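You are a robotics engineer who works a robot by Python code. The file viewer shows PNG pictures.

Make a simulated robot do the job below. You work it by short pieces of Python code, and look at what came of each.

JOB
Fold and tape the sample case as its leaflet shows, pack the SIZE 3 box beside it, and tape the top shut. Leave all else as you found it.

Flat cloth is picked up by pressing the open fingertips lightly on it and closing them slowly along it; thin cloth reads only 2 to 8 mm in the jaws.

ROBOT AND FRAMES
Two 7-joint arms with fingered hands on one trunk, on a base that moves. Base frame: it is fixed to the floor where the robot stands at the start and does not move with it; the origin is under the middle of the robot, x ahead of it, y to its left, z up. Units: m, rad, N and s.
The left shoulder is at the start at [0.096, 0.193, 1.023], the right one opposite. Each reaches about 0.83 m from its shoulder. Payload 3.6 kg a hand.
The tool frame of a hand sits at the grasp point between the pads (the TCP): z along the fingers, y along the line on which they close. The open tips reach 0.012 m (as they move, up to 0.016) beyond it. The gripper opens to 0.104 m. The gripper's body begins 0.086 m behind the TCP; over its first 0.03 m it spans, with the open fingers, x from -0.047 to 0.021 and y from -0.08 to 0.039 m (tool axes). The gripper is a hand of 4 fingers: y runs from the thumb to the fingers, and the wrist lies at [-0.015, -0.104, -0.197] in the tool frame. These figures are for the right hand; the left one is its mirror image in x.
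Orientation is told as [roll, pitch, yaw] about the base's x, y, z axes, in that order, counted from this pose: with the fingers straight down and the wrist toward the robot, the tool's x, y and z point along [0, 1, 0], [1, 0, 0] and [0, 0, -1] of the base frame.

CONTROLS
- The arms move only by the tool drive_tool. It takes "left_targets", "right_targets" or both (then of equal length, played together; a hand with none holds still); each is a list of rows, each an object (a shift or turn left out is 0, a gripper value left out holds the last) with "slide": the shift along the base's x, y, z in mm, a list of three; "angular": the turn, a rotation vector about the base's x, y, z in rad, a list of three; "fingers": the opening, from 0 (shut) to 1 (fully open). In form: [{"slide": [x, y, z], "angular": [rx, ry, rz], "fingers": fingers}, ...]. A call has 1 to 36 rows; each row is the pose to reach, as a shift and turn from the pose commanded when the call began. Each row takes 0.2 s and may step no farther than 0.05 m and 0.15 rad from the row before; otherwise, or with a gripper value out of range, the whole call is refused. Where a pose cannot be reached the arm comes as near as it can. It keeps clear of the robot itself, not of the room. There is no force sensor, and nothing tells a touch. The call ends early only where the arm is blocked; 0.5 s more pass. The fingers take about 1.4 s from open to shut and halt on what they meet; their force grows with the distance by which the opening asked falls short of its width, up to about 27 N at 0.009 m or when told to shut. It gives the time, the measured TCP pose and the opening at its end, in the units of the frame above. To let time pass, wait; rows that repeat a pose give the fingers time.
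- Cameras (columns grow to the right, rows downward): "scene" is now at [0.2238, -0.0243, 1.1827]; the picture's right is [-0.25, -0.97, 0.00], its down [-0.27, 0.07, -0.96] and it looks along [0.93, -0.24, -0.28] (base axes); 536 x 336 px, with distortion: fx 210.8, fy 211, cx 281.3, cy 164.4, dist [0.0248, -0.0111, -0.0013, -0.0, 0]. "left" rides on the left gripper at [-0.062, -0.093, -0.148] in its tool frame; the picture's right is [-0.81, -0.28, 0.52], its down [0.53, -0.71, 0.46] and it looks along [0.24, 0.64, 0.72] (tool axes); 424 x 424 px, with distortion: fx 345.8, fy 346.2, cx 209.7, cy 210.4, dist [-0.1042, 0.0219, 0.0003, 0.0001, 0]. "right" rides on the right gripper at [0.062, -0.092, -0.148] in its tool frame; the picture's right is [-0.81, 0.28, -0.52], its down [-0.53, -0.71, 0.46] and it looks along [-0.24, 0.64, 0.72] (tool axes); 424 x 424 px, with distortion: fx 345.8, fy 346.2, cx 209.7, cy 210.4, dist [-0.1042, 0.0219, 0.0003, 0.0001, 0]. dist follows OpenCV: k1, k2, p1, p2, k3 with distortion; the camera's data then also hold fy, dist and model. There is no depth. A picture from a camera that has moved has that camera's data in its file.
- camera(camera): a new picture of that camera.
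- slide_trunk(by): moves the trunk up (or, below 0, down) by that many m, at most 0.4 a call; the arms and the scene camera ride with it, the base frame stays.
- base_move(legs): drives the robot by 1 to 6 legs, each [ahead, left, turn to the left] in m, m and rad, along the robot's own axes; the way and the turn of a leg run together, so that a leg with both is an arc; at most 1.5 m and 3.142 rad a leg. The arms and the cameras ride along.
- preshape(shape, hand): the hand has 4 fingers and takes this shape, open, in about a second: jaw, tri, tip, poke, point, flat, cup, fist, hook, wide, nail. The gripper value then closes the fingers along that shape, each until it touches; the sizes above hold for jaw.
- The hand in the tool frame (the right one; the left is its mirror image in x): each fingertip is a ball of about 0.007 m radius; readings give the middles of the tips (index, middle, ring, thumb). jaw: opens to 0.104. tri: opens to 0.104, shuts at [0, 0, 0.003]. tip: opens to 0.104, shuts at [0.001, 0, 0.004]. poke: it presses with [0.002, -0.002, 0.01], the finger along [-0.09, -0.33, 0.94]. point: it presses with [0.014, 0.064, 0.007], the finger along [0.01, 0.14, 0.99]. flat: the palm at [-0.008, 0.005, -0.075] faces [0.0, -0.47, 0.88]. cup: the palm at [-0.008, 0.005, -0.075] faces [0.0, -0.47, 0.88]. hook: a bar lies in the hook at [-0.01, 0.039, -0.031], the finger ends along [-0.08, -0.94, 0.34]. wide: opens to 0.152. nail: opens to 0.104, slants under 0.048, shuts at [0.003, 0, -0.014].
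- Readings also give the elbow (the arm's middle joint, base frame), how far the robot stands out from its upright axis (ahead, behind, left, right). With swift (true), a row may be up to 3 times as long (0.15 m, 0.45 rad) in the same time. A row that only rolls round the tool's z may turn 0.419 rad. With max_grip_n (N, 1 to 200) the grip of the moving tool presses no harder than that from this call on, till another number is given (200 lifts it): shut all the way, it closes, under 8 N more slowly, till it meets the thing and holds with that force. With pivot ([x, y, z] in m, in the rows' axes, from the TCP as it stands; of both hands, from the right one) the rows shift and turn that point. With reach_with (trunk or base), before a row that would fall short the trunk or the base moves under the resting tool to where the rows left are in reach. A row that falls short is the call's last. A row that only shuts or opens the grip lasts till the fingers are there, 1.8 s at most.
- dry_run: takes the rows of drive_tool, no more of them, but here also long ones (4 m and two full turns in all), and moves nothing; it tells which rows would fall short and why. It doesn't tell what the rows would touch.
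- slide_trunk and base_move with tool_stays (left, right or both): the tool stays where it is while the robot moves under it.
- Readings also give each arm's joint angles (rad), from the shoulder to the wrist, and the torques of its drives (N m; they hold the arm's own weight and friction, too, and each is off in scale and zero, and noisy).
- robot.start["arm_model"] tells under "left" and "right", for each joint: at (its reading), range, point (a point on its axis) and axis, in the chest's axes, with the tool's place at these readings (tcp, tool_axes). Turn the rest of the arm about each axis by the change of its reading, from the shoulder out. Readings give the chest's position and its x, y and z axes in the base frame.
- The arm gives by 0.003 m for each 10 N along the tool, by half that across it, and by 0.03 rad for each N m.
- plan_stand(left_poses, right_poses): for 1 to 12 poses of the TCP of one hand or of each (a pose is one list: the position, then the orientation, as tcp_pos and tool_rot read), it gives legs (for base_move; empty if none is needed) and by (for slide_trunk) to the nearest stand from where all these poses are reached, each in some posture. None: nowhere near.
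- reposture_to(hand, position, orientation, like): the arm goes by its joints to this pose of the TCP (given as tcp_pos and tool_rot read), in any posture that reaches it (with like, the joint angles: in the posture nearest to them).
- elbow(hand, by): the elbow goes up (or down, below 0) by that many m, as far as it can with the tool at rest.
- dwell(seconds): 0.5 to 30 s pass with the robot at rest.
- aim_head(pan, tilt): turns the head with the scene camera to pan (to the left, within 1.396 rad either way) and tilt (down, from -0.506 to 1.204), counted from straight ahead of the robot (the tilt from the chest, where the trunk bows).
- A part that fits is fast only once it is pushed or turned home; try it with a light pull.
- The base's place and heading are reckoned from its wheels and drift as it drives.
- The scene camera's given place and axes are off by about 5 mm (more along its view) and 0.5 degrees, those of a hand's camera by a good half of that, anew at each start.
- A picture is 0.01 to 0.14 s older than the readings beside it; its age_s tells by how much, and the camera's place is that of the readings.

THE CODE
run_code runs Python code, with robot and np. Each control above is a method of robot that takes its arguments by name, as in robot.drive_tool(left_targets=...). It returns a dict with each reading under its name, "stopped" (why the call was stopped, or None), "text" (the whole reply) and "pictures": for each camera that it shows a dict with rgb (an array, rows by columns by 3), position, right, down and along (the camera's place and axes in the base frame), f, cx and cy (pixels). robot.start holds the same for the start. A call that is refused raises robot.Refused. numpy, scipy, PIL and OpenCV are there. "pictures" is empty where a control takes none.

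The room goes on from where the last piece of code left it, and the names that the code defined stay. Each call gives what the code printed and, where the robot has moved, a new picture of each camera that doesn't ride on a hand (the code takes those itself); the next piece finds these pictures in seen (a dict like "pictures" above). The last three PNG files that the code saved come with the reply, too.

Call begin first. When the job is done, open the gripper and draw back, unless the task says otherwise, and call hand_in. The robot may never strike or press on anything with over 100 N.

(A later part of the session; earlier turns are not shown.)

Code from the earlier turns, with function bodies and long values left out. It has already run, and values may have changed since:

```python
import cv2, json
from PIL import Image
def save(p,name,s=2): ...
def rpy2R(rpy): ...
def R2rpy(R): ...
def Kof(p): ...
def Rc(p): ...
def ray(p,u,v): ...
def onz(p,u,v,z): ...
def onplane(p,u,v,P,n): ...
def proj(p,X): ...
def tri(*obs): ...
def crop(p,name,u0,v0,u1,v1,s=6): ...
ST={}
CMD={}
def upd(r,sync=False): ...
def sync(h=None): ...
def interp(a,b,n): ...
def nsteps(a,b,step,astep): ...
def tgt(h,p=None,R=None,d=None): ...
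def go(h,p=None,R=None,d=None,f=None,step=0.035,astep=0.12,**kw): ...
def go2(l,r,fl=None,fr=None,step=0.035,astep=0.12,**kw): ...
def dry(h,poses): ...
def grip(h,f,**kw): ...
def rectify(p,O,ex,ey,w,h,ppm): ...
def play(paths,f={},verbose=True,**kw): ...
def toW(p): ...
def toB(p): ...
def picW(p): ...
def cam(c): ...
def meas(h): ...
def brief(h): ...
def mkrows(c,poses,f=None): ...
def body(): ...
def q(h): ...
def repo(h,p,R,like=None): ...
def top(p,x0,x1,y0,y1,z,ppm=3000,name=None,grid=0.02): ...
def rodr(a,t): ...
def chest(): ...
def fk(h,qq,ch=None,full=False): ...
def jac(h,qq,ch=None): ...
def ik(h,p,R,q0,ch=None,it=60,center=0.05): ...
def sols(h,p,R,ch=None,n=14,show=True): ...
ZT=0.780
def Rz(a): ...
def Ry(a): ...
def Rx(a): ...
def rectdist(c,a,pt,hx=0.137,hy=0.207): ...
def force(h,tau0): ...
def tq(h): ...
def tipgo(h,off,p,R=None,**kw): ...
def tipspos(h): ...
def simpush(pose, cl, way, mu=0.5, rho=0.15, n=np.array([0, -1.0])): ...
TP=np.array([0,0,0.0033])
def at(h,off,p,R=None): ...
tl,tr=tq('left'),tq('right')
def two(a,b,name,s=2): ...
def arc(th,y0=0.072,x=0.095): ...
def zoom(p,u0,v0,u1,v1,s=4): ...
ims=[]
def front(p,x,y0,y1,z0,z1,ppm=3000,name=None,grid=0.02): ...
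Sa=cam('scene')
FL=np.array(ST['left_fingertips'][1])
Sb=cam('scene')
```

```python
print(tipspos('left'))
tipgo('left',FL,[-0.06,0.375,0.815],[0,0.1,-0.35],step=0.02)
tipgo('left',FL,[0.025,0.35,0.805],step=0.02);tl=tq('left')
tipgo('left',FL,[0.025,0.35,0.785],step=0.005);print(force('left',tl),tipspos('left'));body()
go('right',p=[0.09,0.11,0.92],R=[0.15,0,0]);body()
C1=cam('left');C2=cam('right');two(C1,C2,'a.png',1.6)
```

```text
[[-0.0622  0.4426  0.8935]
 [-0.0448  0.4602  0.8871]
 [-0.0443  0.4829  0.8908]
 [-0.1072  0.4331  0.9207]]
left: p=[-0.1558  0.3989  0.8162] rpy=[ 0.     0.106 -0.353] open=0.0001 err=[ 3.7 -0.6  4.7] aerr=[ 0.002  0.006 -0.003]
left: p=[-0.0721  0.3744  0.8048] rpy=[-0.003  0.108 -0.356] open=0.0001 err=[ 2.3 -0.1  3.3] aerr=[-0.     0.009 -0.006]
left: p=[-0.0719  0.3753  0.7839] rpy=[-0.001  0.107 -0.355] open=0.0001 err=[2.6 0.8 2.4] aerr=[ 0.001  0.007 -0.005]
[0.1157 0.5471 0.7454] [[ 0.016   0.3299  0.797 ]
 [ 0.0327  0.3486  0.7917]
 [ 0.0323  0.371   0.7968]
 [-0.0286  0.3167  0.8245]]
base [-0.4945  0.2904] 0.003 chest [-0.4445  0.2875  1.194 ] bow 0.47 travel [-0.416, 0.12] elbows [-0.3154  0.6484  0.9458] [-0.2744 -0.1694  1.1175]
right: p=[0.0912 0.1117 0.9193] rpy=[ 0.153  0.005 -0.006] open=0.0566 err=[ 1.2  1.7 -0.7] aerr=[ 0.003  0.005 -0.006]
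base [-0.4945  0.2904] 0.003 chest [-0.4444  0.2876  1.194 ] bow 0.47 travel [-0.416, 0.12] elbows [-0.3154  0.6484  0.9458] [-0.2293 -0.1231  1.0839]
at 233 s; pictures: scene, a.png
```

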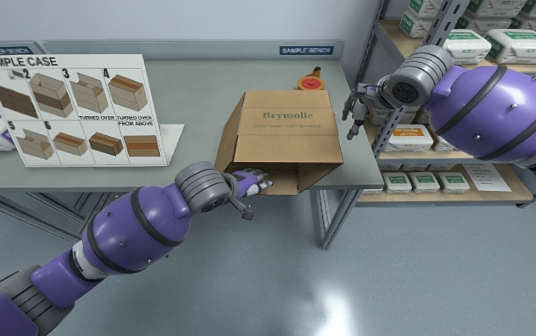

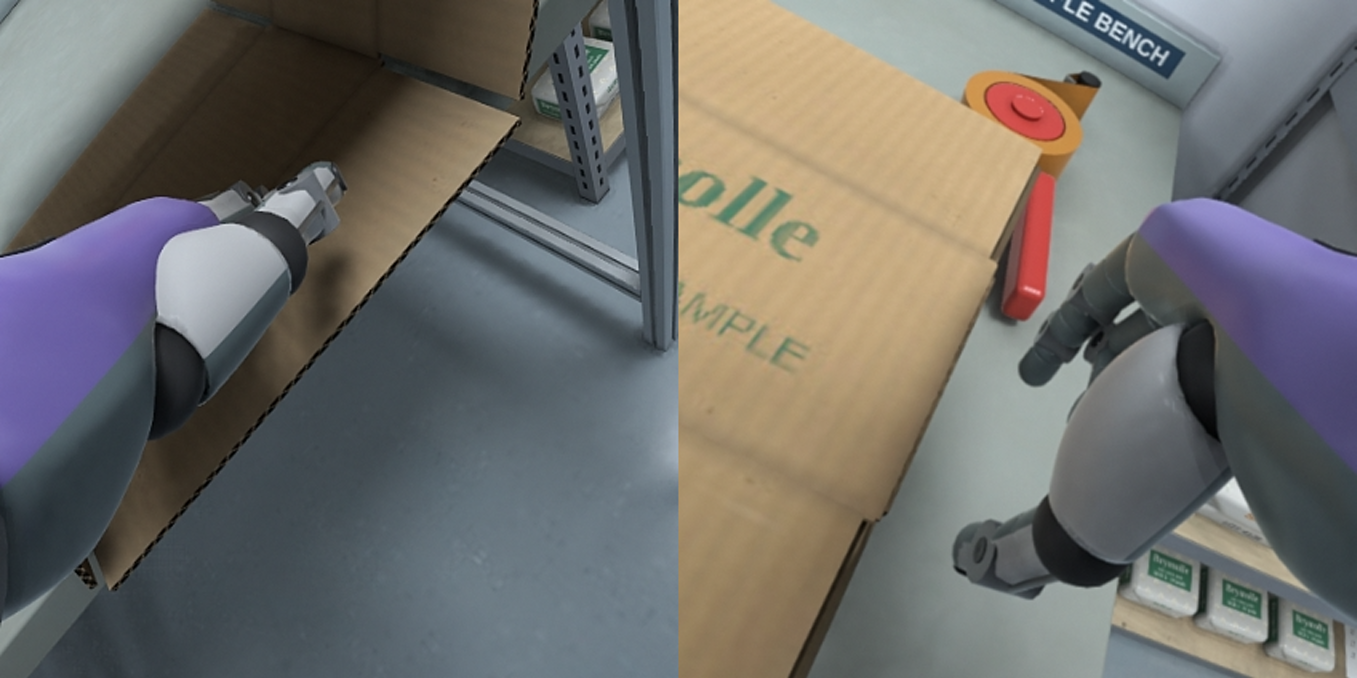

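```python
for k in range(3):
    go('left',d=[-0.002,0,-0.004],step=0.004);f=force('left',tl);print(f,ST['left_fingertips'])
    if f[2]>7:break
```

```text
left: p=[-0.0737  0.3759  0.7798] rpy=[-0.002  0.102 -0.354] open=0.0001 err=[2.8 1.4 2.3] aerr=[-0.001  0.003 -0.004]
[ 0.5516 -0.0035  0.8881] [[-0.012, 0.0963, -0.0235], [0.0118, 0.1069, -0.0211], [0.0322, 0.0973, -0.0235], [-0.0399, 0.0563, -0.0468]]
left: p=[-0.0759  0.3741  0.7765] rpy=[ 0.     0.093 -0.354] open=0.0001 err=[ 2.6 -0.4  3. ] aerr=[-0.002 -0.007 -0.004]
[1.0777 0.1362 4.3339] [[-0.012, 0.0963, -0.0235], [0.0117, 0.1076, -0.0231], [0.0322, 0.0973, -0.0235], [-0.0399, 0.0563, -0.0468]]
left: p=[-0.0762  0.3744  0.7743] rpy=[ 0.     0.082 -0.352] open=0.0001 err=[ 4.3 -0.1  4.8] aerr=[-0.006 -0.017 -0.002]
[1.4804 0.5023 6.6214] [[-0.012, 0.0963, -0.0235], [0.0112, 0.1086, -0.0226], [0.0322, 0.0973, -0.0235], [-0.0399, 0.0563, -0.0468]]
at 236 s; pictures: scene
```

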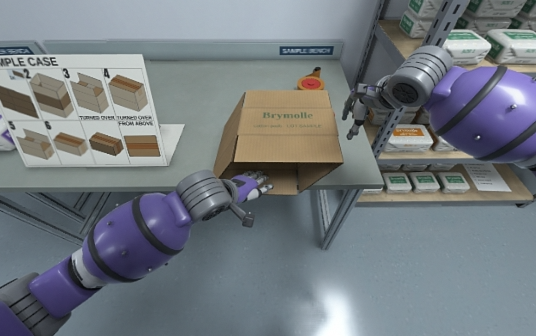

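```python
def arc2(deg,x=0.083,r=0.157):
    th=np.radians(deg);return np.array([x,0.244-r*np.cos(th)-0.009*np.sin(th),0.782+r*np.sin(th)-0.009*np.cos(th)])
tipgo('right',TP,arc2(54)+[0,-0.012,0],f=0.45);tr=tq('right')
play({'right':[at('right',TP,arc2(d)) for d in np.arange(56,121,3.2)]});print(force('right',tr),force('left',tl))
Sa=cam('scene')
play({'right':[at('right',TP,arc2(d)) for d in np.arange(117,72,-3.2)]})
Sb=cam('scene')
Image.fromarray(np.vstack([front(x,-0.032,0.15,0.65,0.76,0.98,2200) for x in(Sa,Sb)])).save('b.png')
```

```text
right: p=[0.0812 0.133  0.908 ] rpy=[ 0.152  0.003 -0.003] open=0.0423 err=[-1.8  1.1  1. ] aerr=[ 0.002  0.003 -0.003]
right: p=[0.0825 0.3144 0.9261] rpy=[ 0.152  0.003 -0.003] open=0.0478 err=[-0.5  0.2  0.4] aerr=[ 0.002  0.003 -0.003]
[ 2.2412 -1.0894 -2.9849] [ 5.703  -1.3921  7.9285]
right: p=[0.0818 0.1872 0.9324] rpy=[ 0.152  0.001 -0.003] open=0.0481 err=[-1.2  0.2  0.4] aerr=[ 0.002  0.001 -0.003]
at 246 s; pictures: scene, b.png
```

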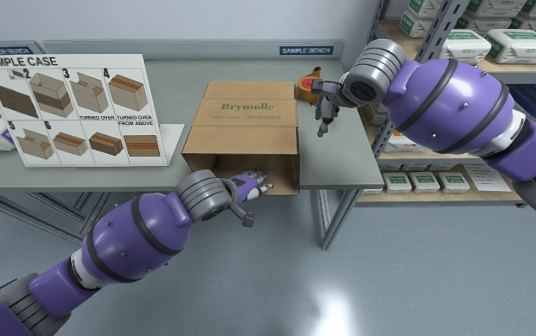

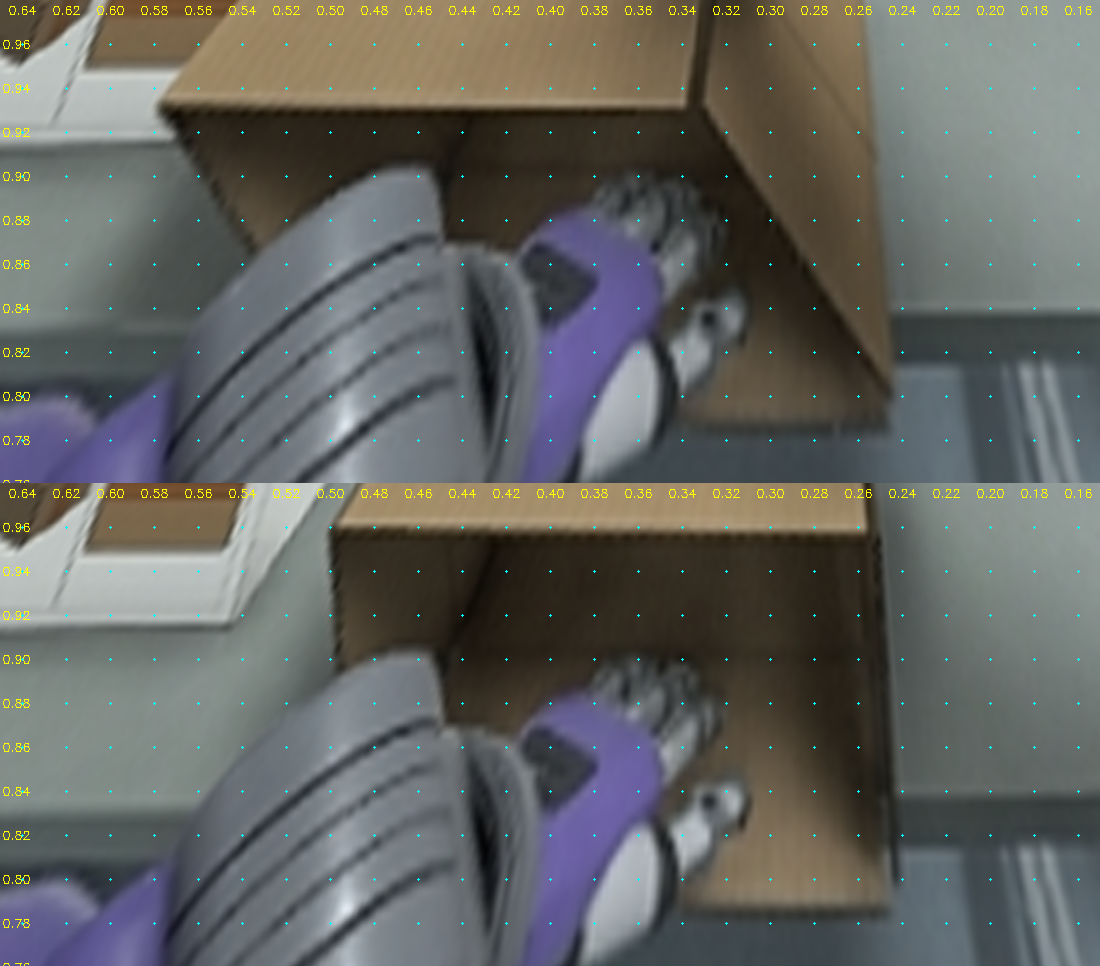

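```python
go('left',d=[0,0,0.02],step=0.01)
tipgo('left',FL,[-0.06,0.375,0.82],step=0.02)
upd(robot.preshape(shape='jaw',hand='right'))
go('right',p=[0.0,0.10,0.96],R=[0,-0.3,0],f=0.5)
go('left',p=[-0.13,0.62,0.90],R=[0,-0.1,-0.2]);body()
upd(robot.preshape(shape='jaw',hand='left'))
for pit in(-1.57,-1.3,-1.1):
    print(pit);sols('right',[-0.005,0.37,0.951],[0,pit,0])
print();_=sols('right',[0.06,0.36,1.08],[0,-0.6,0.3])
```

```text
left: p=[-0.078   0.3751  0.7909] rpy=[-0.001  0.103 -0.349] open=0.0001 err=[2.5 0.6 1.4] aerr=[0.    0.003 0.001]
left: p=[-0.1566  0.3982  0.8192] rpy=[-0.003  0.105 -0.349] open=0.0001 err=[ 2.9 -1.3  2.7] aerr=[-0.001  0.006  0.001]
right: p=[-0.0007  0.1011  0.9596] rpy=[ 0.002 -0.303  0.001] open=0.0469 err=[-0.7  1.1 -0.4] aerr=[ 0.002 -0.003  0.002]
NOTE ['left hand out of reach, approached as far as the arm can: row 2 (row 2: joint 4 at its end (1 is at the shoulder); short by 0.011 m and 0.017 rad)']
STOPPED None
left: p=[-0.148   0.4503  0.8373] rpy=[-0.001  0.058 -0.319] open=0.0001 err=[ -18.  -169.7  -62.7] aerr=[ 0.04   0.153 -0.119]
base [-0.4945  0.2904] 0.003 chest [-0.4449  0.2869  1.1928] bow 0.47 travel [-0.416, 0.12] elbows [-0.3836  0.7396  1.0167] [-0.2884 -0.1721  1.0921]
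-1.57
[ 0.95  0.13 -1.43  1.49  1.4   1.47 -1.34] 0.53 elbow [-0.28  0.08  0.91]
[ 0.9   0.12 -1.37  1.49 -1.8  -1.42  1.82] 0.53 elbow [-0.29  0.08  0.9 ]
[ 0.44 -0.14 -0.73  1.49  0.6   0.94 -0.98] 0.26 elbow [-0.41  0.16  0.88]
-1.3
[ 0.97  0.17 -1.43  1.73  1.72  1.44 -1.58] 0.57 elbow [-0.27  0.07  0.91]
[ 0.91  0.16 -1.36  1.73 -1.47 -1.37  1.55] 0.56 elbow [-0.29  0.07  0.9 ]
[ 0.35 -0.17 -0.73  1.73  0.98  0.68 -1.39] 0.23 elbow [-0.44  0.17  0.88]
-1.1
[ 0.97  0.17 -1.38  1.87  1.96  1.44 -1.76] 0.57 elbow [-0.27  0.07  0.91]
[ 0.94  0.16 -1.34  1.87 -1.21 -1.4   1.37] 0.56 elbow [-0.28  0.07  0.91]
[ 0.41 -0.12 -0.83  1.87  1.55  0.78 -1.89] 0.28 elbow [-0.42  0.15  0.88]

[ 1.67  0.34 -1.2   2.06  0.19 -1.46  1.14] 0.45 elbow [-0.14  0.02  1.09]
[ 1.18 -0.02 -0.69  2.06 -0.1  -1.5   0.49] 0.38 elbow [-0.21  0.12  0.96]
[ 2.27  0.38 -1.81  2.06 -2.74  1.29 -1.42] 0.12 elbow [-0.13  0.    1.25]
at 253 s; pictures: scene
```

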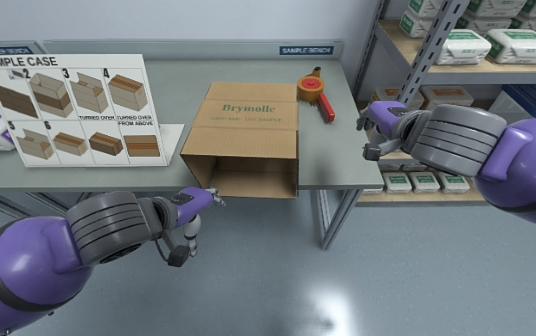

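```python
def plan(h,way,step=0.035,astep=0.12):
    out=[];c=CMD[h]
    for w in way:
        b=(np.array(w[0],float),rpy2R(w[1]) if np.shape(w[1])==(3,) else w[1]);out+=interp(c,b,nsteps(c,b,step,astep));c=b
    return out
def via(h,way,f=None,step=0.035,astep=0.12,check=True,**kw):
    P=plan(h,way,step,astep)
    if check:
        k=max(1,int(np.ceil(len(P)/36)));t=dry(h,P[::-1][::k][::-1])
        if not t.startswith('every row'): print('DRY:',t);return False
    return play({h:P},{h:f},**kw)
via('left',[([-0.135,0.60,0.81],[0,0,-0.2]),([-0.10,0.74,0.90],[0,0,0])]);body()
via('right',[([-0.09,0.15,0.93],[0,-0.8,0.1]),([-0.085,0.36,0.95],[0,-1.35,0])],f=0.5);body();q('right')
C2=cam('right');Sb=cam('scene');save(C2,'a.png');front(Sb,-0.032,0.15,0.65,0.76,0.98,2200,'b.png');
```

```text
left: p=[-0.0999  0.743   0.9018] rpy=[-0.003 -0.001  0.002] open=0.0951 err=[0.1 3.  1.8] aerr=[-0.003 -0.001  0.002]
base [-0.4945  0.2904] 0.003 chest [-0.4449  0.2872  1.1928] bow 0.47 travel [-0.416, 0.12] elbows [-0.3886  0.7596  1.3224] [-0.2908 -0.1727  1.0923]
DRY: right hand would fall short: row 2, 3, 4, 5, 6, 7, 8, 9, 10 (row 2: joint 4 at its end (1 is at the shoulder); short by 0.01 m and 0.052 rad; another posture of the arm reaches the last pose; with reach_with the robot looks for a place from which the rows are in reach)
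right fingertips at the last pose, as now bent (base frame): [[0.762, -0.259, 0.981], [0.76, -0.276, 0.981], [0.755, -0.291, 0.982], [0.746, -0.263, 0.916]]
base [-0.4945  0.2904] 0.003 chest [-0.4449  0.2872  1.1928] bow 0.47 travel [-0.416, 0.12] elbows [-0.3886  0.7596  1.3224] [-0.2908 -0.1727  1.0923]
right [1.361, 1.105, -1.089, 2.382, 0.389, -1.333, 1.251] [9.3, 4.55, 6.17, 2.21, -0.92, 0.38, -0.02]
at 259 s; pictures: scene, a.png, b.png
```

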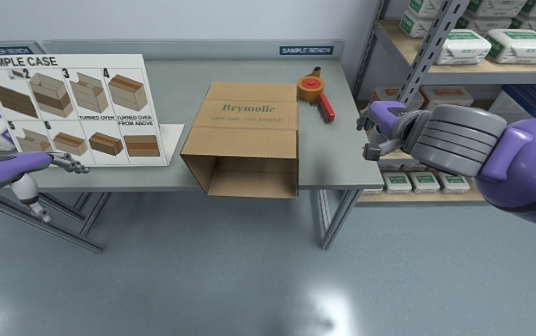

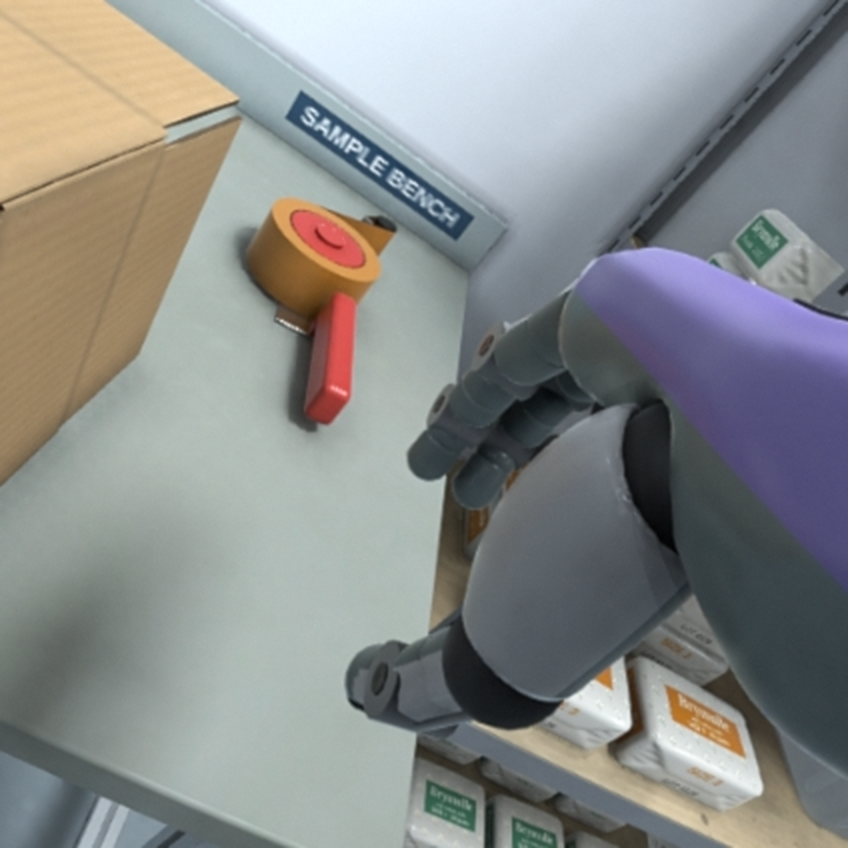

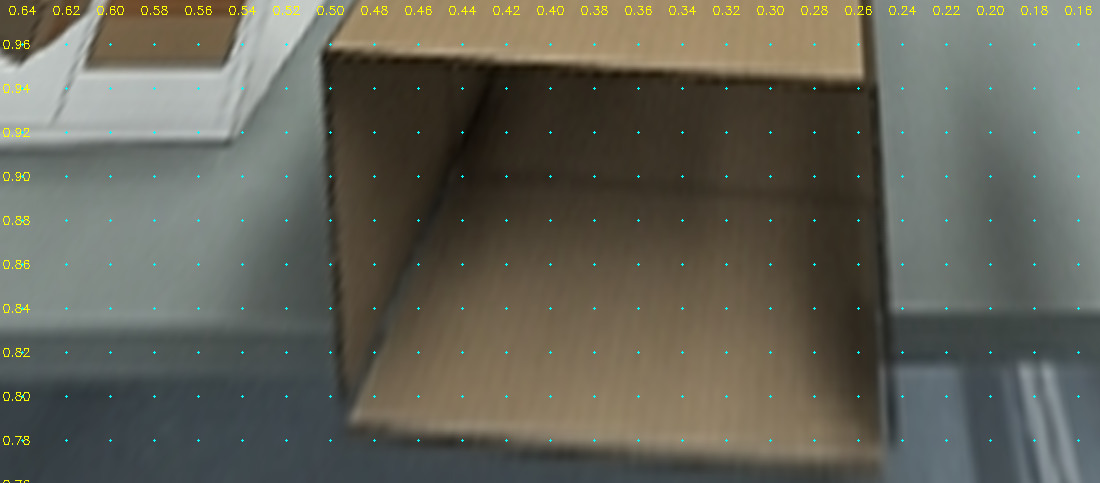

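```python
q('left')
via('right',[([0.02,0.12,0.90],[0,-0.7,0.0]),([0.0,0.13,0.91],[0,-1.3,0.0]),([-0.095,0.20,0.91],[0,-1.35,0.1]),([-0.095,0.36,0.95],[0,-1.35,0])],f=0.5);body();q('right')
C2=cam('right');Sb=cam('scene');save(C2,'a.png')
```

```text
left [0.346, 2.101, -0.686, 2.032, 0.429, -0.093, 1.548] [7.67, 18.02, 4.08, -2.23, 0.17, 0.23, -0.08]
right: p=[-0.095   0.3606  0.9494] rpy=[-0.008 -1.345  0.007] open=0.0513 err=[-0.   0.6 -0.6] aerr=[-0.002  0.005 -0.001]
base [-0.4945  0.2904] 0.003 chest [-0.445   0.2869  1.1922] bow 0.47 travel [-0.416, 0.12] elbows [-0.3886  0.7596  1.3224] [-0.3401  0.057   0.885 ]
right [0.74, 0.216, -1.463, 1.88, -1.688, -1.456, 1.491] [5.72, -3.25, 2.11, 6.15, -1.0, 0.25, 0.06]
at 267 s; pictures: scene, a.png
```

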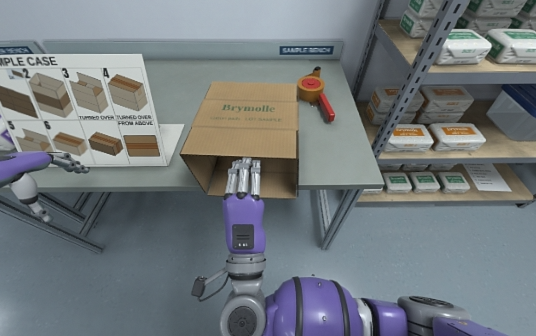

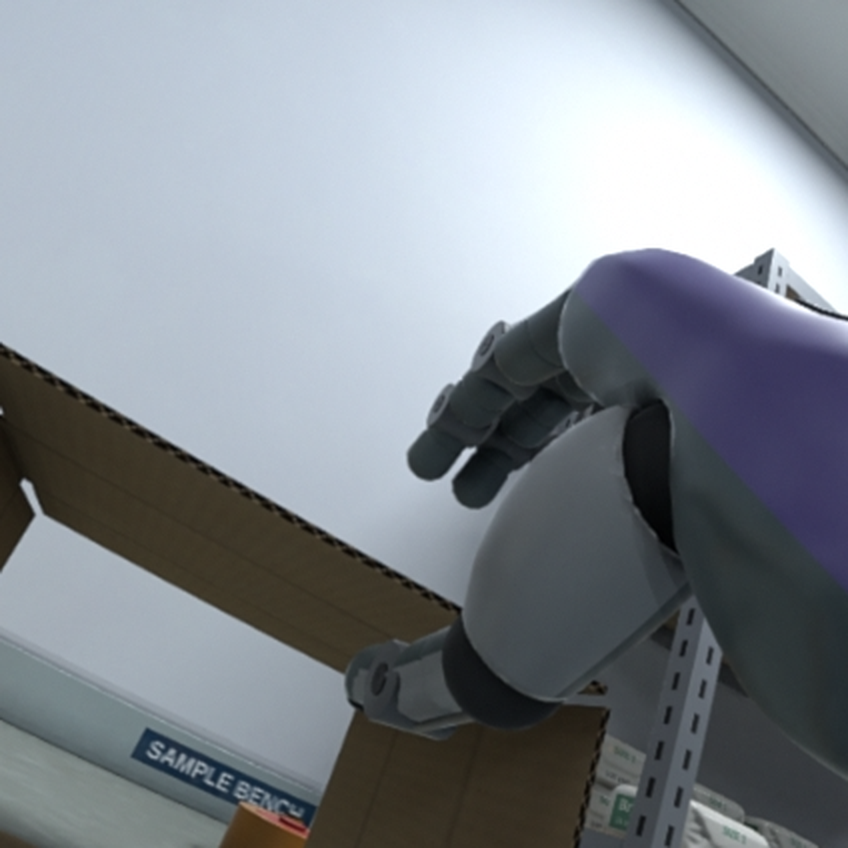

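```python
X,e=tri((C2,606/2,689/2),(Sb,297.5,158.3));print(X,e)
print(onz(Sb,181.5,153.7,X[2]),onplane(C2,0,345/2,[X[0]+0.008,0,0],[1,0,0]),onplane(C2,230/2,482/2,[X[0]+0.004,0,0],[1,0,0]))
```

```text
[-0.0476  0.253   0.9583] [0.0026, 0.0026]
[-0.0331  0.4978  0.9583] [-0.0396  0.4885  0.9561] [-0.0436  0.4074  0.9556]
at 267 s; pictures: none, as the robot has not moved
```

```python
go('right',p=[-0.06,0.378,0.954],R=[0,-1.42,-0.04])
go('right',p=[-0.012,0.376,0.954],step=0.015)
grip('right',0,max_grip_n=20);print(ST['right_fingertips'])
C2=cam('right')
def rigid(phi,E,a=0.243,b=0.172):
    return np.array([E-a*np.cos(phi)+b*np.sin(phi),0.376,ZT+0.002+a*np.sin(phi)+b*np.cos(phi)])
P=[(rigid(p,0.231-0.10*p/0.5),rpy2R([0,-1.42+p,-0.04])) for p in np.linspace(0.04,0.32,8)]
print(dry('right',P));play({'right':P});body();q('right')
C3=cam('right');two(C2,C3,'a.png',1.6)
```

```text
right: p=[-0.0591  0.3763  0.9526] rpy=[ 0.006 -1.42  -0.048] open=0.0513 err=[ 0.9 -1.7 -1.4] aerr=[ 0.001 -0.    -0.002]
right: p=[-0.0119  0.3754  0.9527] rpy=[ 0.008 -1.419 -0.046] open=0.0513 err=[ 0.1 -0.6 -1.3] aerr=[0.001 0.001 0.002]
right: p=[-0.0121  0.375   0.9529] rpy=[-0.008 -1.422 -0.034] open=0.0009 err=[-0.1 -1.  -1.1] aerr=[-0.001 -0.002 -0.002]
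[[0.0074, 0.0071, 0.0042], [-0.0105, 0.0078, 0.0028], [-0.0274, 0.0068, -0.0002], [0.0008, -0.0061, 0.0037]]
every row is in reach
right fingertips at the last pose, as now bent (base frame): [[0.834, -0.248, 1.026], [0.832, -0.265, 1.027], [0.827, -0.282, 1.028], [0.826, -0.253, 1.015]]
right: p=[-0.0099  0.3761  1.0215] rpy=[-0.001 -1.102 -0.036] open=0.0017 err=[-0.3  0.1 -0.2] aerr=[-0.001 -0.002  0.003]
base [-0.4945  0.2904] 0.003 chest [-0.4448  0.2873  1.1924] bow 0.47 travel [-0.416, 0.12] elbows [-0.3886  0.7596  1.3224] [-0.293   0.1136  0.902 ]
right [0.878, 0.038, -1.196, 1.995, -1.211, -1.365, 1.091] [8.59, -4.96, 2.95, 5.54, -1.09, 0.55, 0.1]
at 278 s; pictures: scene, a.png
```

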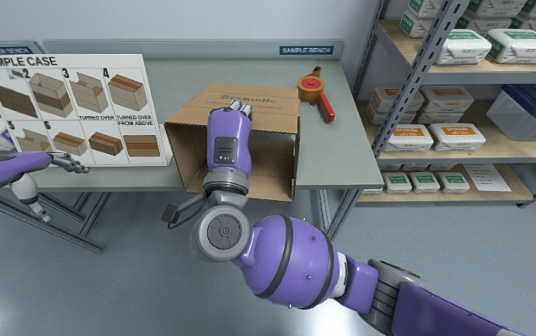

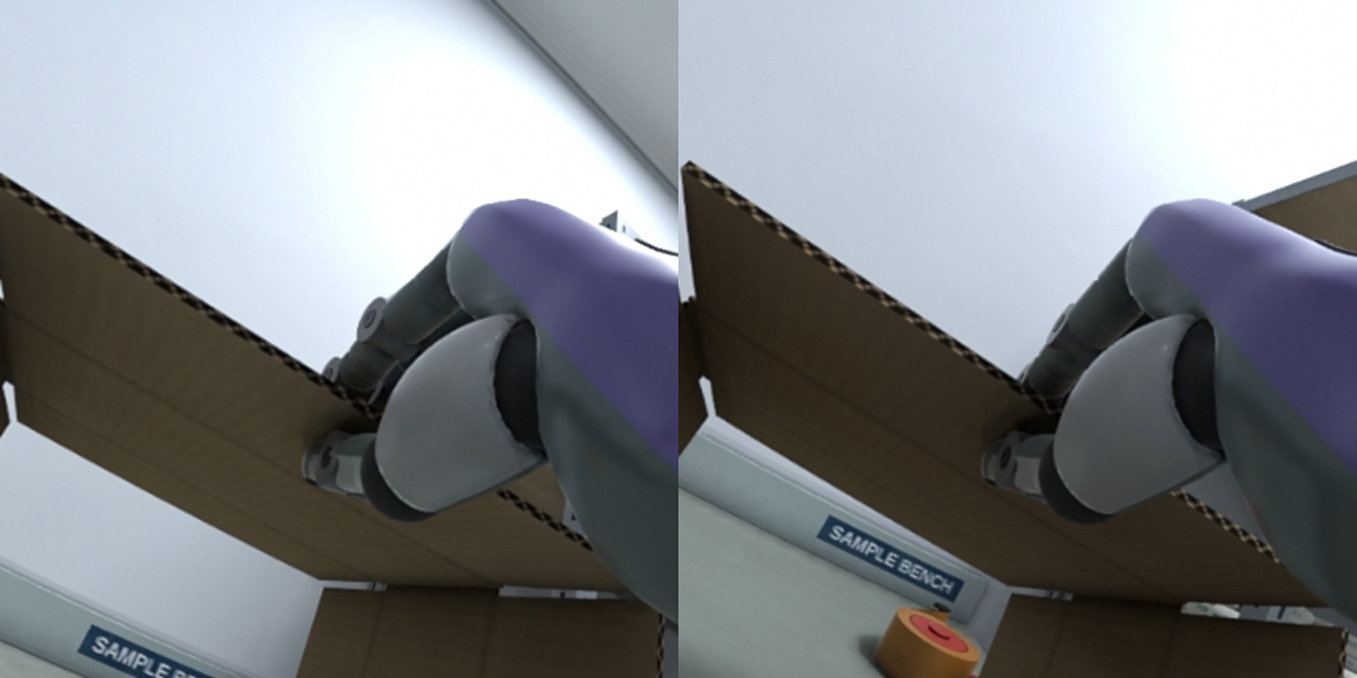

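```python
P=[(rigid(p,E),rpy2R([0,-1.42+p,-0.04])) for p,E in zip(np.linspace(0.36,0.95,13),np.linspace(0.162,0.10,13))]
print(dry('right',P));play({'right':P});body();q('right')
Sa=cam('scene')
go('right',d=[0,0,0.03],step=0.01)
C3=cam('right');C1=cam('left');two(C1,C3,'a.png',1.6)
```

```text
every row is in reach
right fingertips at the last pose, as now bent (base frame): [[0.942, -0.257, 1.08], [0.941, -0.276, 1.08], [0.938, -0.291, 1.082], [0.93, -0.262, 1.074]]
right: p=[0.1018 0.3756 1.0792] rpy=[-0.001 -0.465 -0.043] open=0.0007 err=[ 3.2 -0.4 -0.5] aerr=[-0.001  0.005 -0.003]
base [-0.4945  0.2904] 0.003 chest [-0.4447  0.2873  1.1921] bow 0.47 travel [-0.416, 0.12] elbows [-0.3886  0.7596  1.3224] [-0.1614  0.1554  1.0244]
right [1.443, -0.127, -0.836, 1.7, -0.216, -1.728, 0.819] [14.6, -4.1, 4.1, 4.0, -0.75, 0.77, 0.03]
right: p=[0.0977 0.3775 1.1099] rpy=[ 0.004 -0.468 -0.042] open=0.0001 err=[-0.8  1.5  0.2] aerr=[ 0.004  0.002 -0.   ]
at 286 s; pictures: scene, a.png
```

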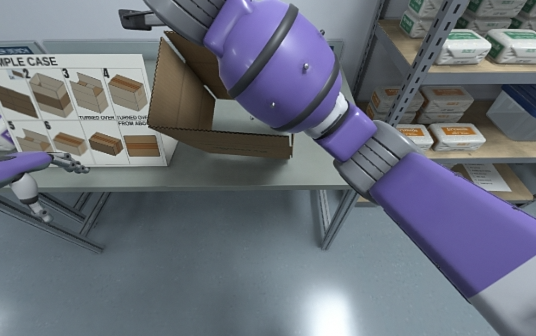

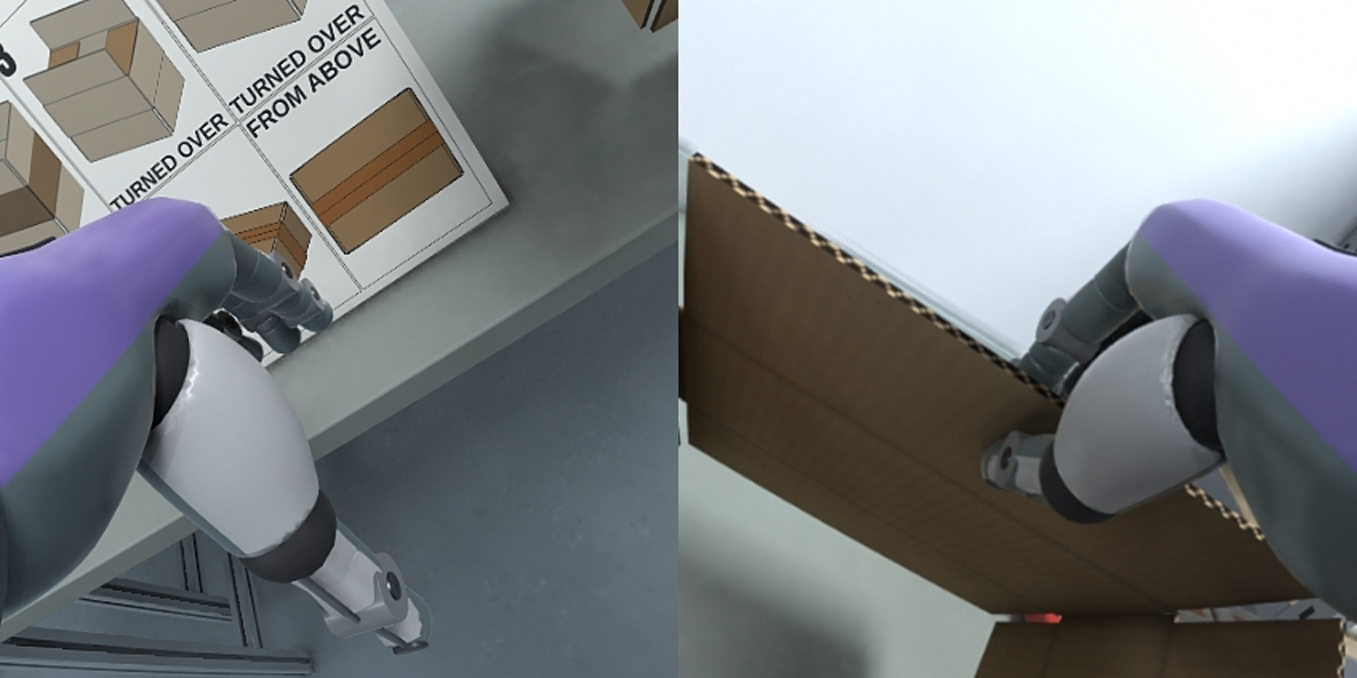

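```python
via('left',[([-0.08,0.78,1.0],[0,-0.1,0.1]),([-0.04,0.78,1.17],[0,-0.4,0.1])]);q('left');body()
qq=ik('left',*tgt('left',[-0.03,0.76,1.18],[0,-0.4,0.1]),[1.5,0.9,-0.6,2.0,0.9,-1.5,0.7]);print(qq[:3],qq[3][3])
q0=np.array(ST['left_joint angles'])
for t in np.linspace(0,1,5):
    p,R,pts,_=fk('left',q0+(qq[0]-q0)*t,full=True);print(p,pts[3],pts[5])
```

```text
left: p=[-0.039   0.7809  1.1706] rpy=[-0.007 -0.4    0.107] open=0.0951 err=[1.  0.9 0.6] aerr=[-0.006 -0.001  0.004]
left [0.686, 2.527, -0.698, 1.939, 0.642, 0.199, 1.695] [5.53, 14.57, 4.15, -5.13, 0.23, -0.06, -0.16]
base [-0.4945  0.2904] 0.003 chest [-0.445   0.2872  1.1928] bow 0.47 travel [-0.416, 0.12] elbows [-0.4575  0.6757  1.4281] [-0.1466  0.1459  1.0559]
(array([ 1.3188,  1.9512, -0.6104,  1.964 ,  1.5649, -0.7216,  0.3952]), 2.6410179851844966e-06, 0.549228108424872) [-0.4876  0.7757  1.2678]
[-0.0403  0.7804  1.1706] [-0.4588  0.675   1.4269] [-0.2142  0.7779  1.3112]
[-0.0267  0.8085  1.1945] [-0.4853  0.7076  1.391 ] [-0.2183  0.7808  1.3066]
[-0.0249  0.8208  1.1982] [-0.4994  0.7356  1.3499] [-0.2165  0.7782  1.3054]
[-0.0262  0.8054  1.1884] [-0.5001  0.7585  1.3075] [-0.2108  0.7703  1.3098]
[-0.03  0.76  1.18] [-0.4876  0.7757  1.2678] [-0.2036  0.7576  1.321 ]
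at 291 s; pictures: scene
```

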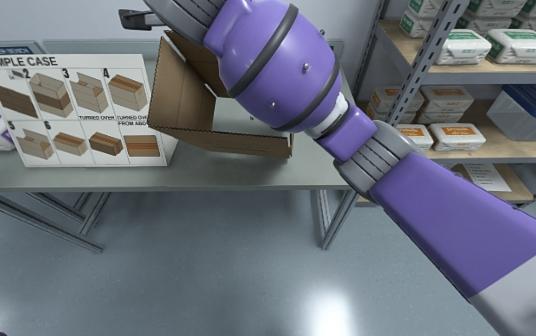

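```python
s=sols('left',[-0.02,0.72,1.17],[0,-0.5,0.0])
qq=ik('left',*tgt('left',[-0.02,0.72,1.17],[0,-0.5,0.0]),[1.6,1.0,-0.6,2.1,1.3,-1.6,0.6]);print(qq[:3],qq[3][3])
repo('left',[-0.02,0.72,1.17],[0,-0.5,0.0],like=qq[0]);q('left');body()
r=upd(robot.base_move(legs=[[0.13,0,0]],tool_stays='right'),True);body();print(brief('left'),brief('right'))
P=plan('right',[([0.17,0.31,1.11],[0,-0.47,0.8]),([0.19,0.27,1.11],[0,-0.47,np.pi/2])],astep=0.08)
print(dry('right',P))
```

```text
[ 0.54  1.16  0.68  2.08  1.19 -1.31  0.24] 0.43 elbow [-0.4   0.77  1.08]
[ 2.08  1.8  -1.22  2.08  1.37 -0.82  0.4 ] 0.43 elbow [-0.47  0.79  1.19]
[ 1.69  1.85 -0.92  2.08 -1.73  0.71 -2.71] 0.29 elbow [-0.48  0.79  1.22]
[ 2.62 -0.17  1.68  2.08  2.15  1.67  1.23] 0.23 elbow [-0.17  0.45  1.35]
[ 2.56 -0.18  1.63  2.08 -0.95 -1.72 -1.87] 0.22 elbow [-0.16  0.45  1.34]
[ 0.8   2.38 -0.59  2.08  0.36  0.02  1.86] 0.19 elbow [-0.48  0.71  1.39]
[ 0.8   2.39 -0.59  2.08  0.86  0.02  1.37] 0.18 elbow [-0.47  0.7   1.4 ]
[ 0.17  1.29  0.91  2.08 -1.88  1.13 -2.84] 0.17 elbow [-0.43  0.79  1.12]
(array([ 1.3433,  1.9616, -0.6986,  2.0787,  1.4612, -0.539 ,  0.4737]), 5.483699925713154e-06, 0.43456993206270145) [-0.4916  0.7754  1.2659]
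None left: p=[-0.0194  0.7201  1.1694] rpy=[ 0.006 -0.503 -0.002] open=0.0951 err=[ 0.6  0.1 -0.6] aerr=[ 0.005 -0.003  0.001]
left [1.311, 1.979, -0.682, 2.087, 1.449, -0.517, 0.496] [3.6, 12.27, 6.12, -2.54, 0.04, 1.21, -0.06]
base [-0.4945  0.2904] 0.003 chest [-0.4448  0.2872  1.1923] bow 0.47 travel [-0.416, 0.12] elbows [-0.489   0.7761  1.273 ] [-0.1408  0.1446  1.0607]
base [-0.362   0.2894] -0.001 chest [-0.319   0.2881  1.1935] bow 0.47 travel [-0.417, 0.12] elbows [-0.3662  0.7724  1.2723] [-0.1022  0.2357  0.9812]
left: p=[0.1066 0.7194 1.1699] rpy=[ 0.006 -0.504 -0.001] open=0.0951 err=[0. 0. 0.] aerr=[0. 0. 0.] right: p=[0.0946 0.3763 1.1097] rpy=[ 0.004 -0.47  -0.045] open=0.0006 err=[0. 0. 0.] aerr=[0. 0. 0.]
every row is in reach
right fingertips at the last pose, as now bent (base frame): [[1.012, -0.37, 1.11], [1.028, -0.373, 1.111], [1.044, -0.378, 1.113], [1.015, -0.383, 1.106]]
at 302 s; pictures: scene
```

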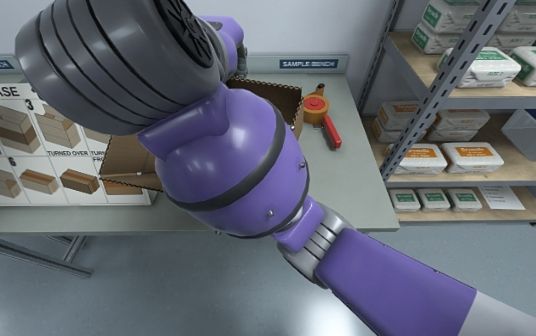

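```python
P=plan('right',[([0.17,0.31,1.11],[0,-0.47,0.8]),([0.185,0.25,1.11],[0,-0.47,np.pi/2])],astep=0.08)
play({'right':P});body();q('right')
Sa=cam('scene');save(Sa,'a.png',2)
C3=cam('right');C1=cam('left');two(C1,C3,'b.png',1.6)
```

```text
right: p=[0.1877 0.2481 1.1101] rpy=[-0.003 -0.477  1.578] open=0.0003 err=[ 2.7 -1.9  0.1] aerr=[ 0.007 -0.003  0.006]
base [-0.362   0.2894] -0.001 chest [-0.318   0.2879  1.1934] bow 0.47 travel [-0.417, 0.12] elbows [-0.3656  0.7742  1.2717] [-0.0234  0.008   1.0649]
right [1.546, 0.318, -0.342, 1.347, 1.644, -1.642, -0.798] [18.11, 0.96, 3.96, 4.03, 0.73, 0.77, 0.07]
at 311 s; pictures: scene, a.png, b.png
```

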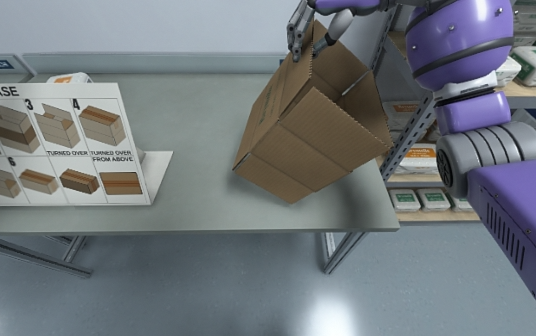

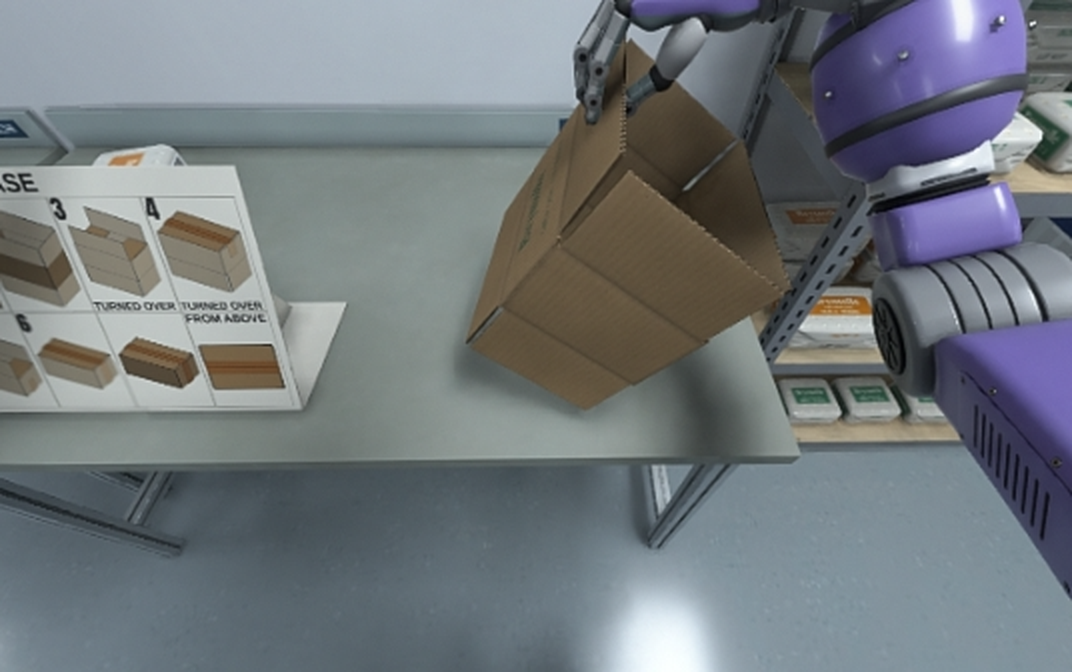

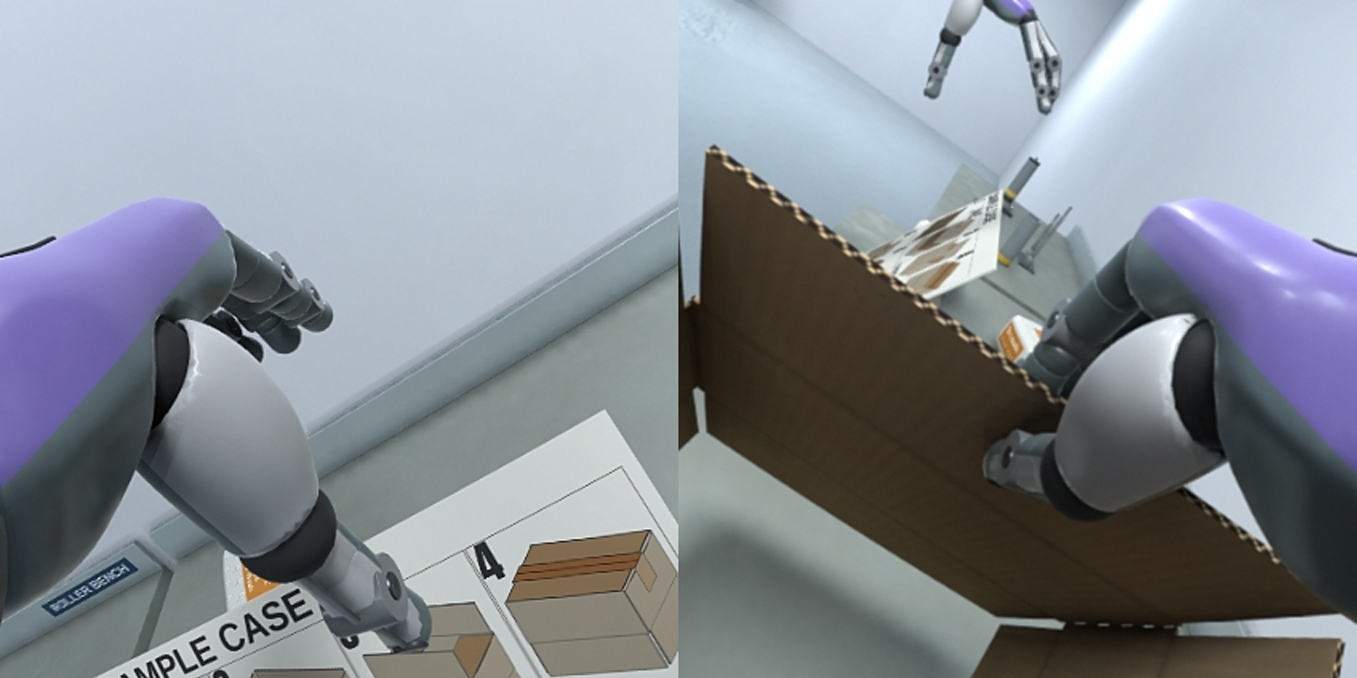

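```python
def rig2(phi,E=0.252,a=0.243,b=0.172): return np.array([0.185,E-a*np.cos(phi)+b*np.sin(phi),ZT+0.001+a*np.sin(phi)+b*np.cos(phi)])
go('right',p=rig2(0.95),step=0.01)
P=[(rig2(p),rpy2R([0,-0.47+(p-0.95)*0.8,np.pi/2])) for p in np.linspace(0.99,np.pi/2,15)]
print(dry('right',P));play({'right':P});body()
Sa=cam('scene');save(Sa,'a.png',2)
```

```text
right: p=[0.1868 0.2487 1.08  ] rpy=[-0.002 -0.473  1.575] open=0.0005 err=[ 1.8 -1.8  1.3] aerr=[ 0.003 -0.002  0.003]
every row is in reach
right fingertips at the last pose, as now bent (base frame): [[1.021, -0.217, 1.02], [1.037, -0.219, 1.02], [1.053, -0.222, 1.024], [1.025, -0.231, 1.023]]
right: p=[0.1859 0.4229 1.0254] rpy=[0.    0.03  1.568] open=0.0004 err=[ 0.9 -1.1  1.4] aerr=[-0.003  0.    -0.003]
base [-0.362   0.2894] -0.001 chest [-0.3187  0.2886  1.1933] bow 0.47 travel [-0.417, 0.12] elbows [-0.3661  0.7777  1.2728] [0.002  0.1398 1.1198]
at 319 s; pictures: scene, a.png
```

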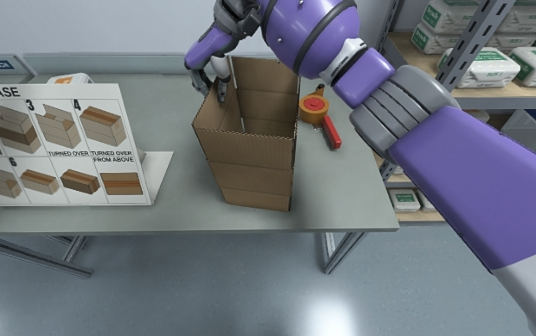

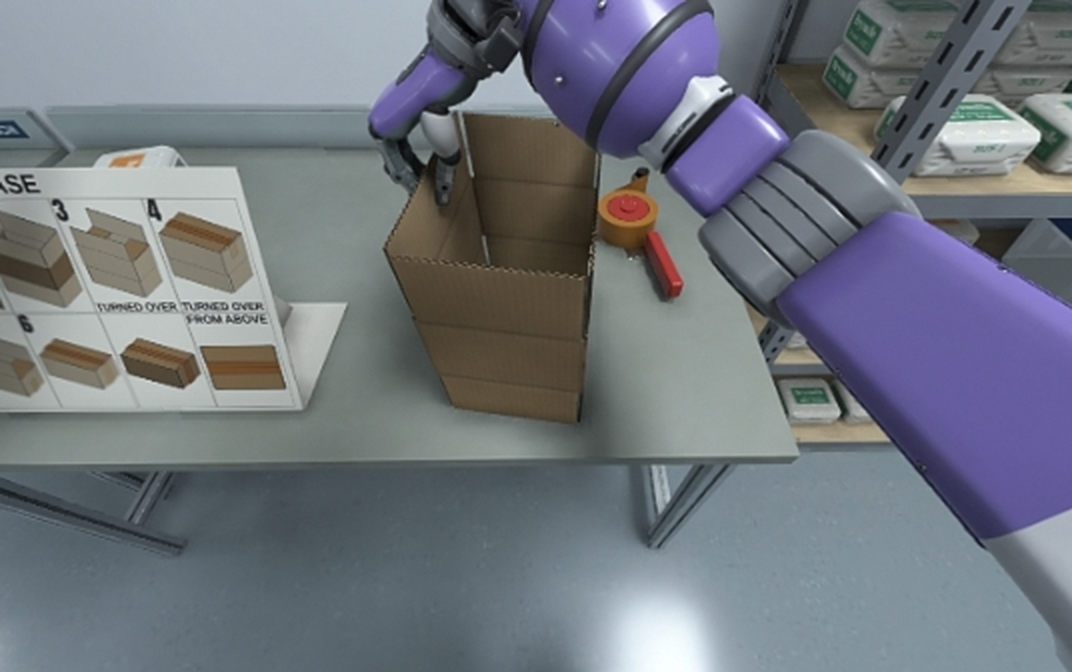

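```python
grip('right',0.35)
go('right',d=[0,0,0.07])
go('right',p=[0.16,0.10,1.10],R=[0,0,1.3]);body()
upd(robot.aim_head(pan=0.0,tilt=0.75))
Sa=cam('scene');Image.fromarray(np.hstack([top(Sa,-0.02,0.40,0.2,0.5,1.055,2000),top(Sa,-0.02,0.40,0.2,0.5,0.78,2000)])).save('a.png')
C3=cam('right');save(C3,'b.png',2)
```

```text
right: p=[0.186  0.4227 1.0257] rpy=[-0.005  0.029  1.57 ] open=0.037 err=[ 1.  -1.3  1.7] aerr=[-0.002 -0.005 -0.001]
right: p=[0.185  0.4225 1.0942] rpy=[0.002 0.03  1.569] open=0.0375 err=[ 0.  -1.5  0.2] aerr=[-0.003  0.002 -0.002]
right: p=[0.1612 0.0983 1.0998] rpy=[-0.004 -0.002  1.302] open=0.0375 err=[ 1.2 -1.7 -0.2] aerr=[ 0.001 -0.004  0.002]
base [-0.362   0.2893] -0.001 chest [-0.3186  0.2888  1.1924] bow 0.47 travel [-0.417, 0.12] elbows [-0.3661  0.7777  1.2728] [-0.0714 -0.1179  1.1427]
at 330 s; pictures: scene, a.png, b.png
```

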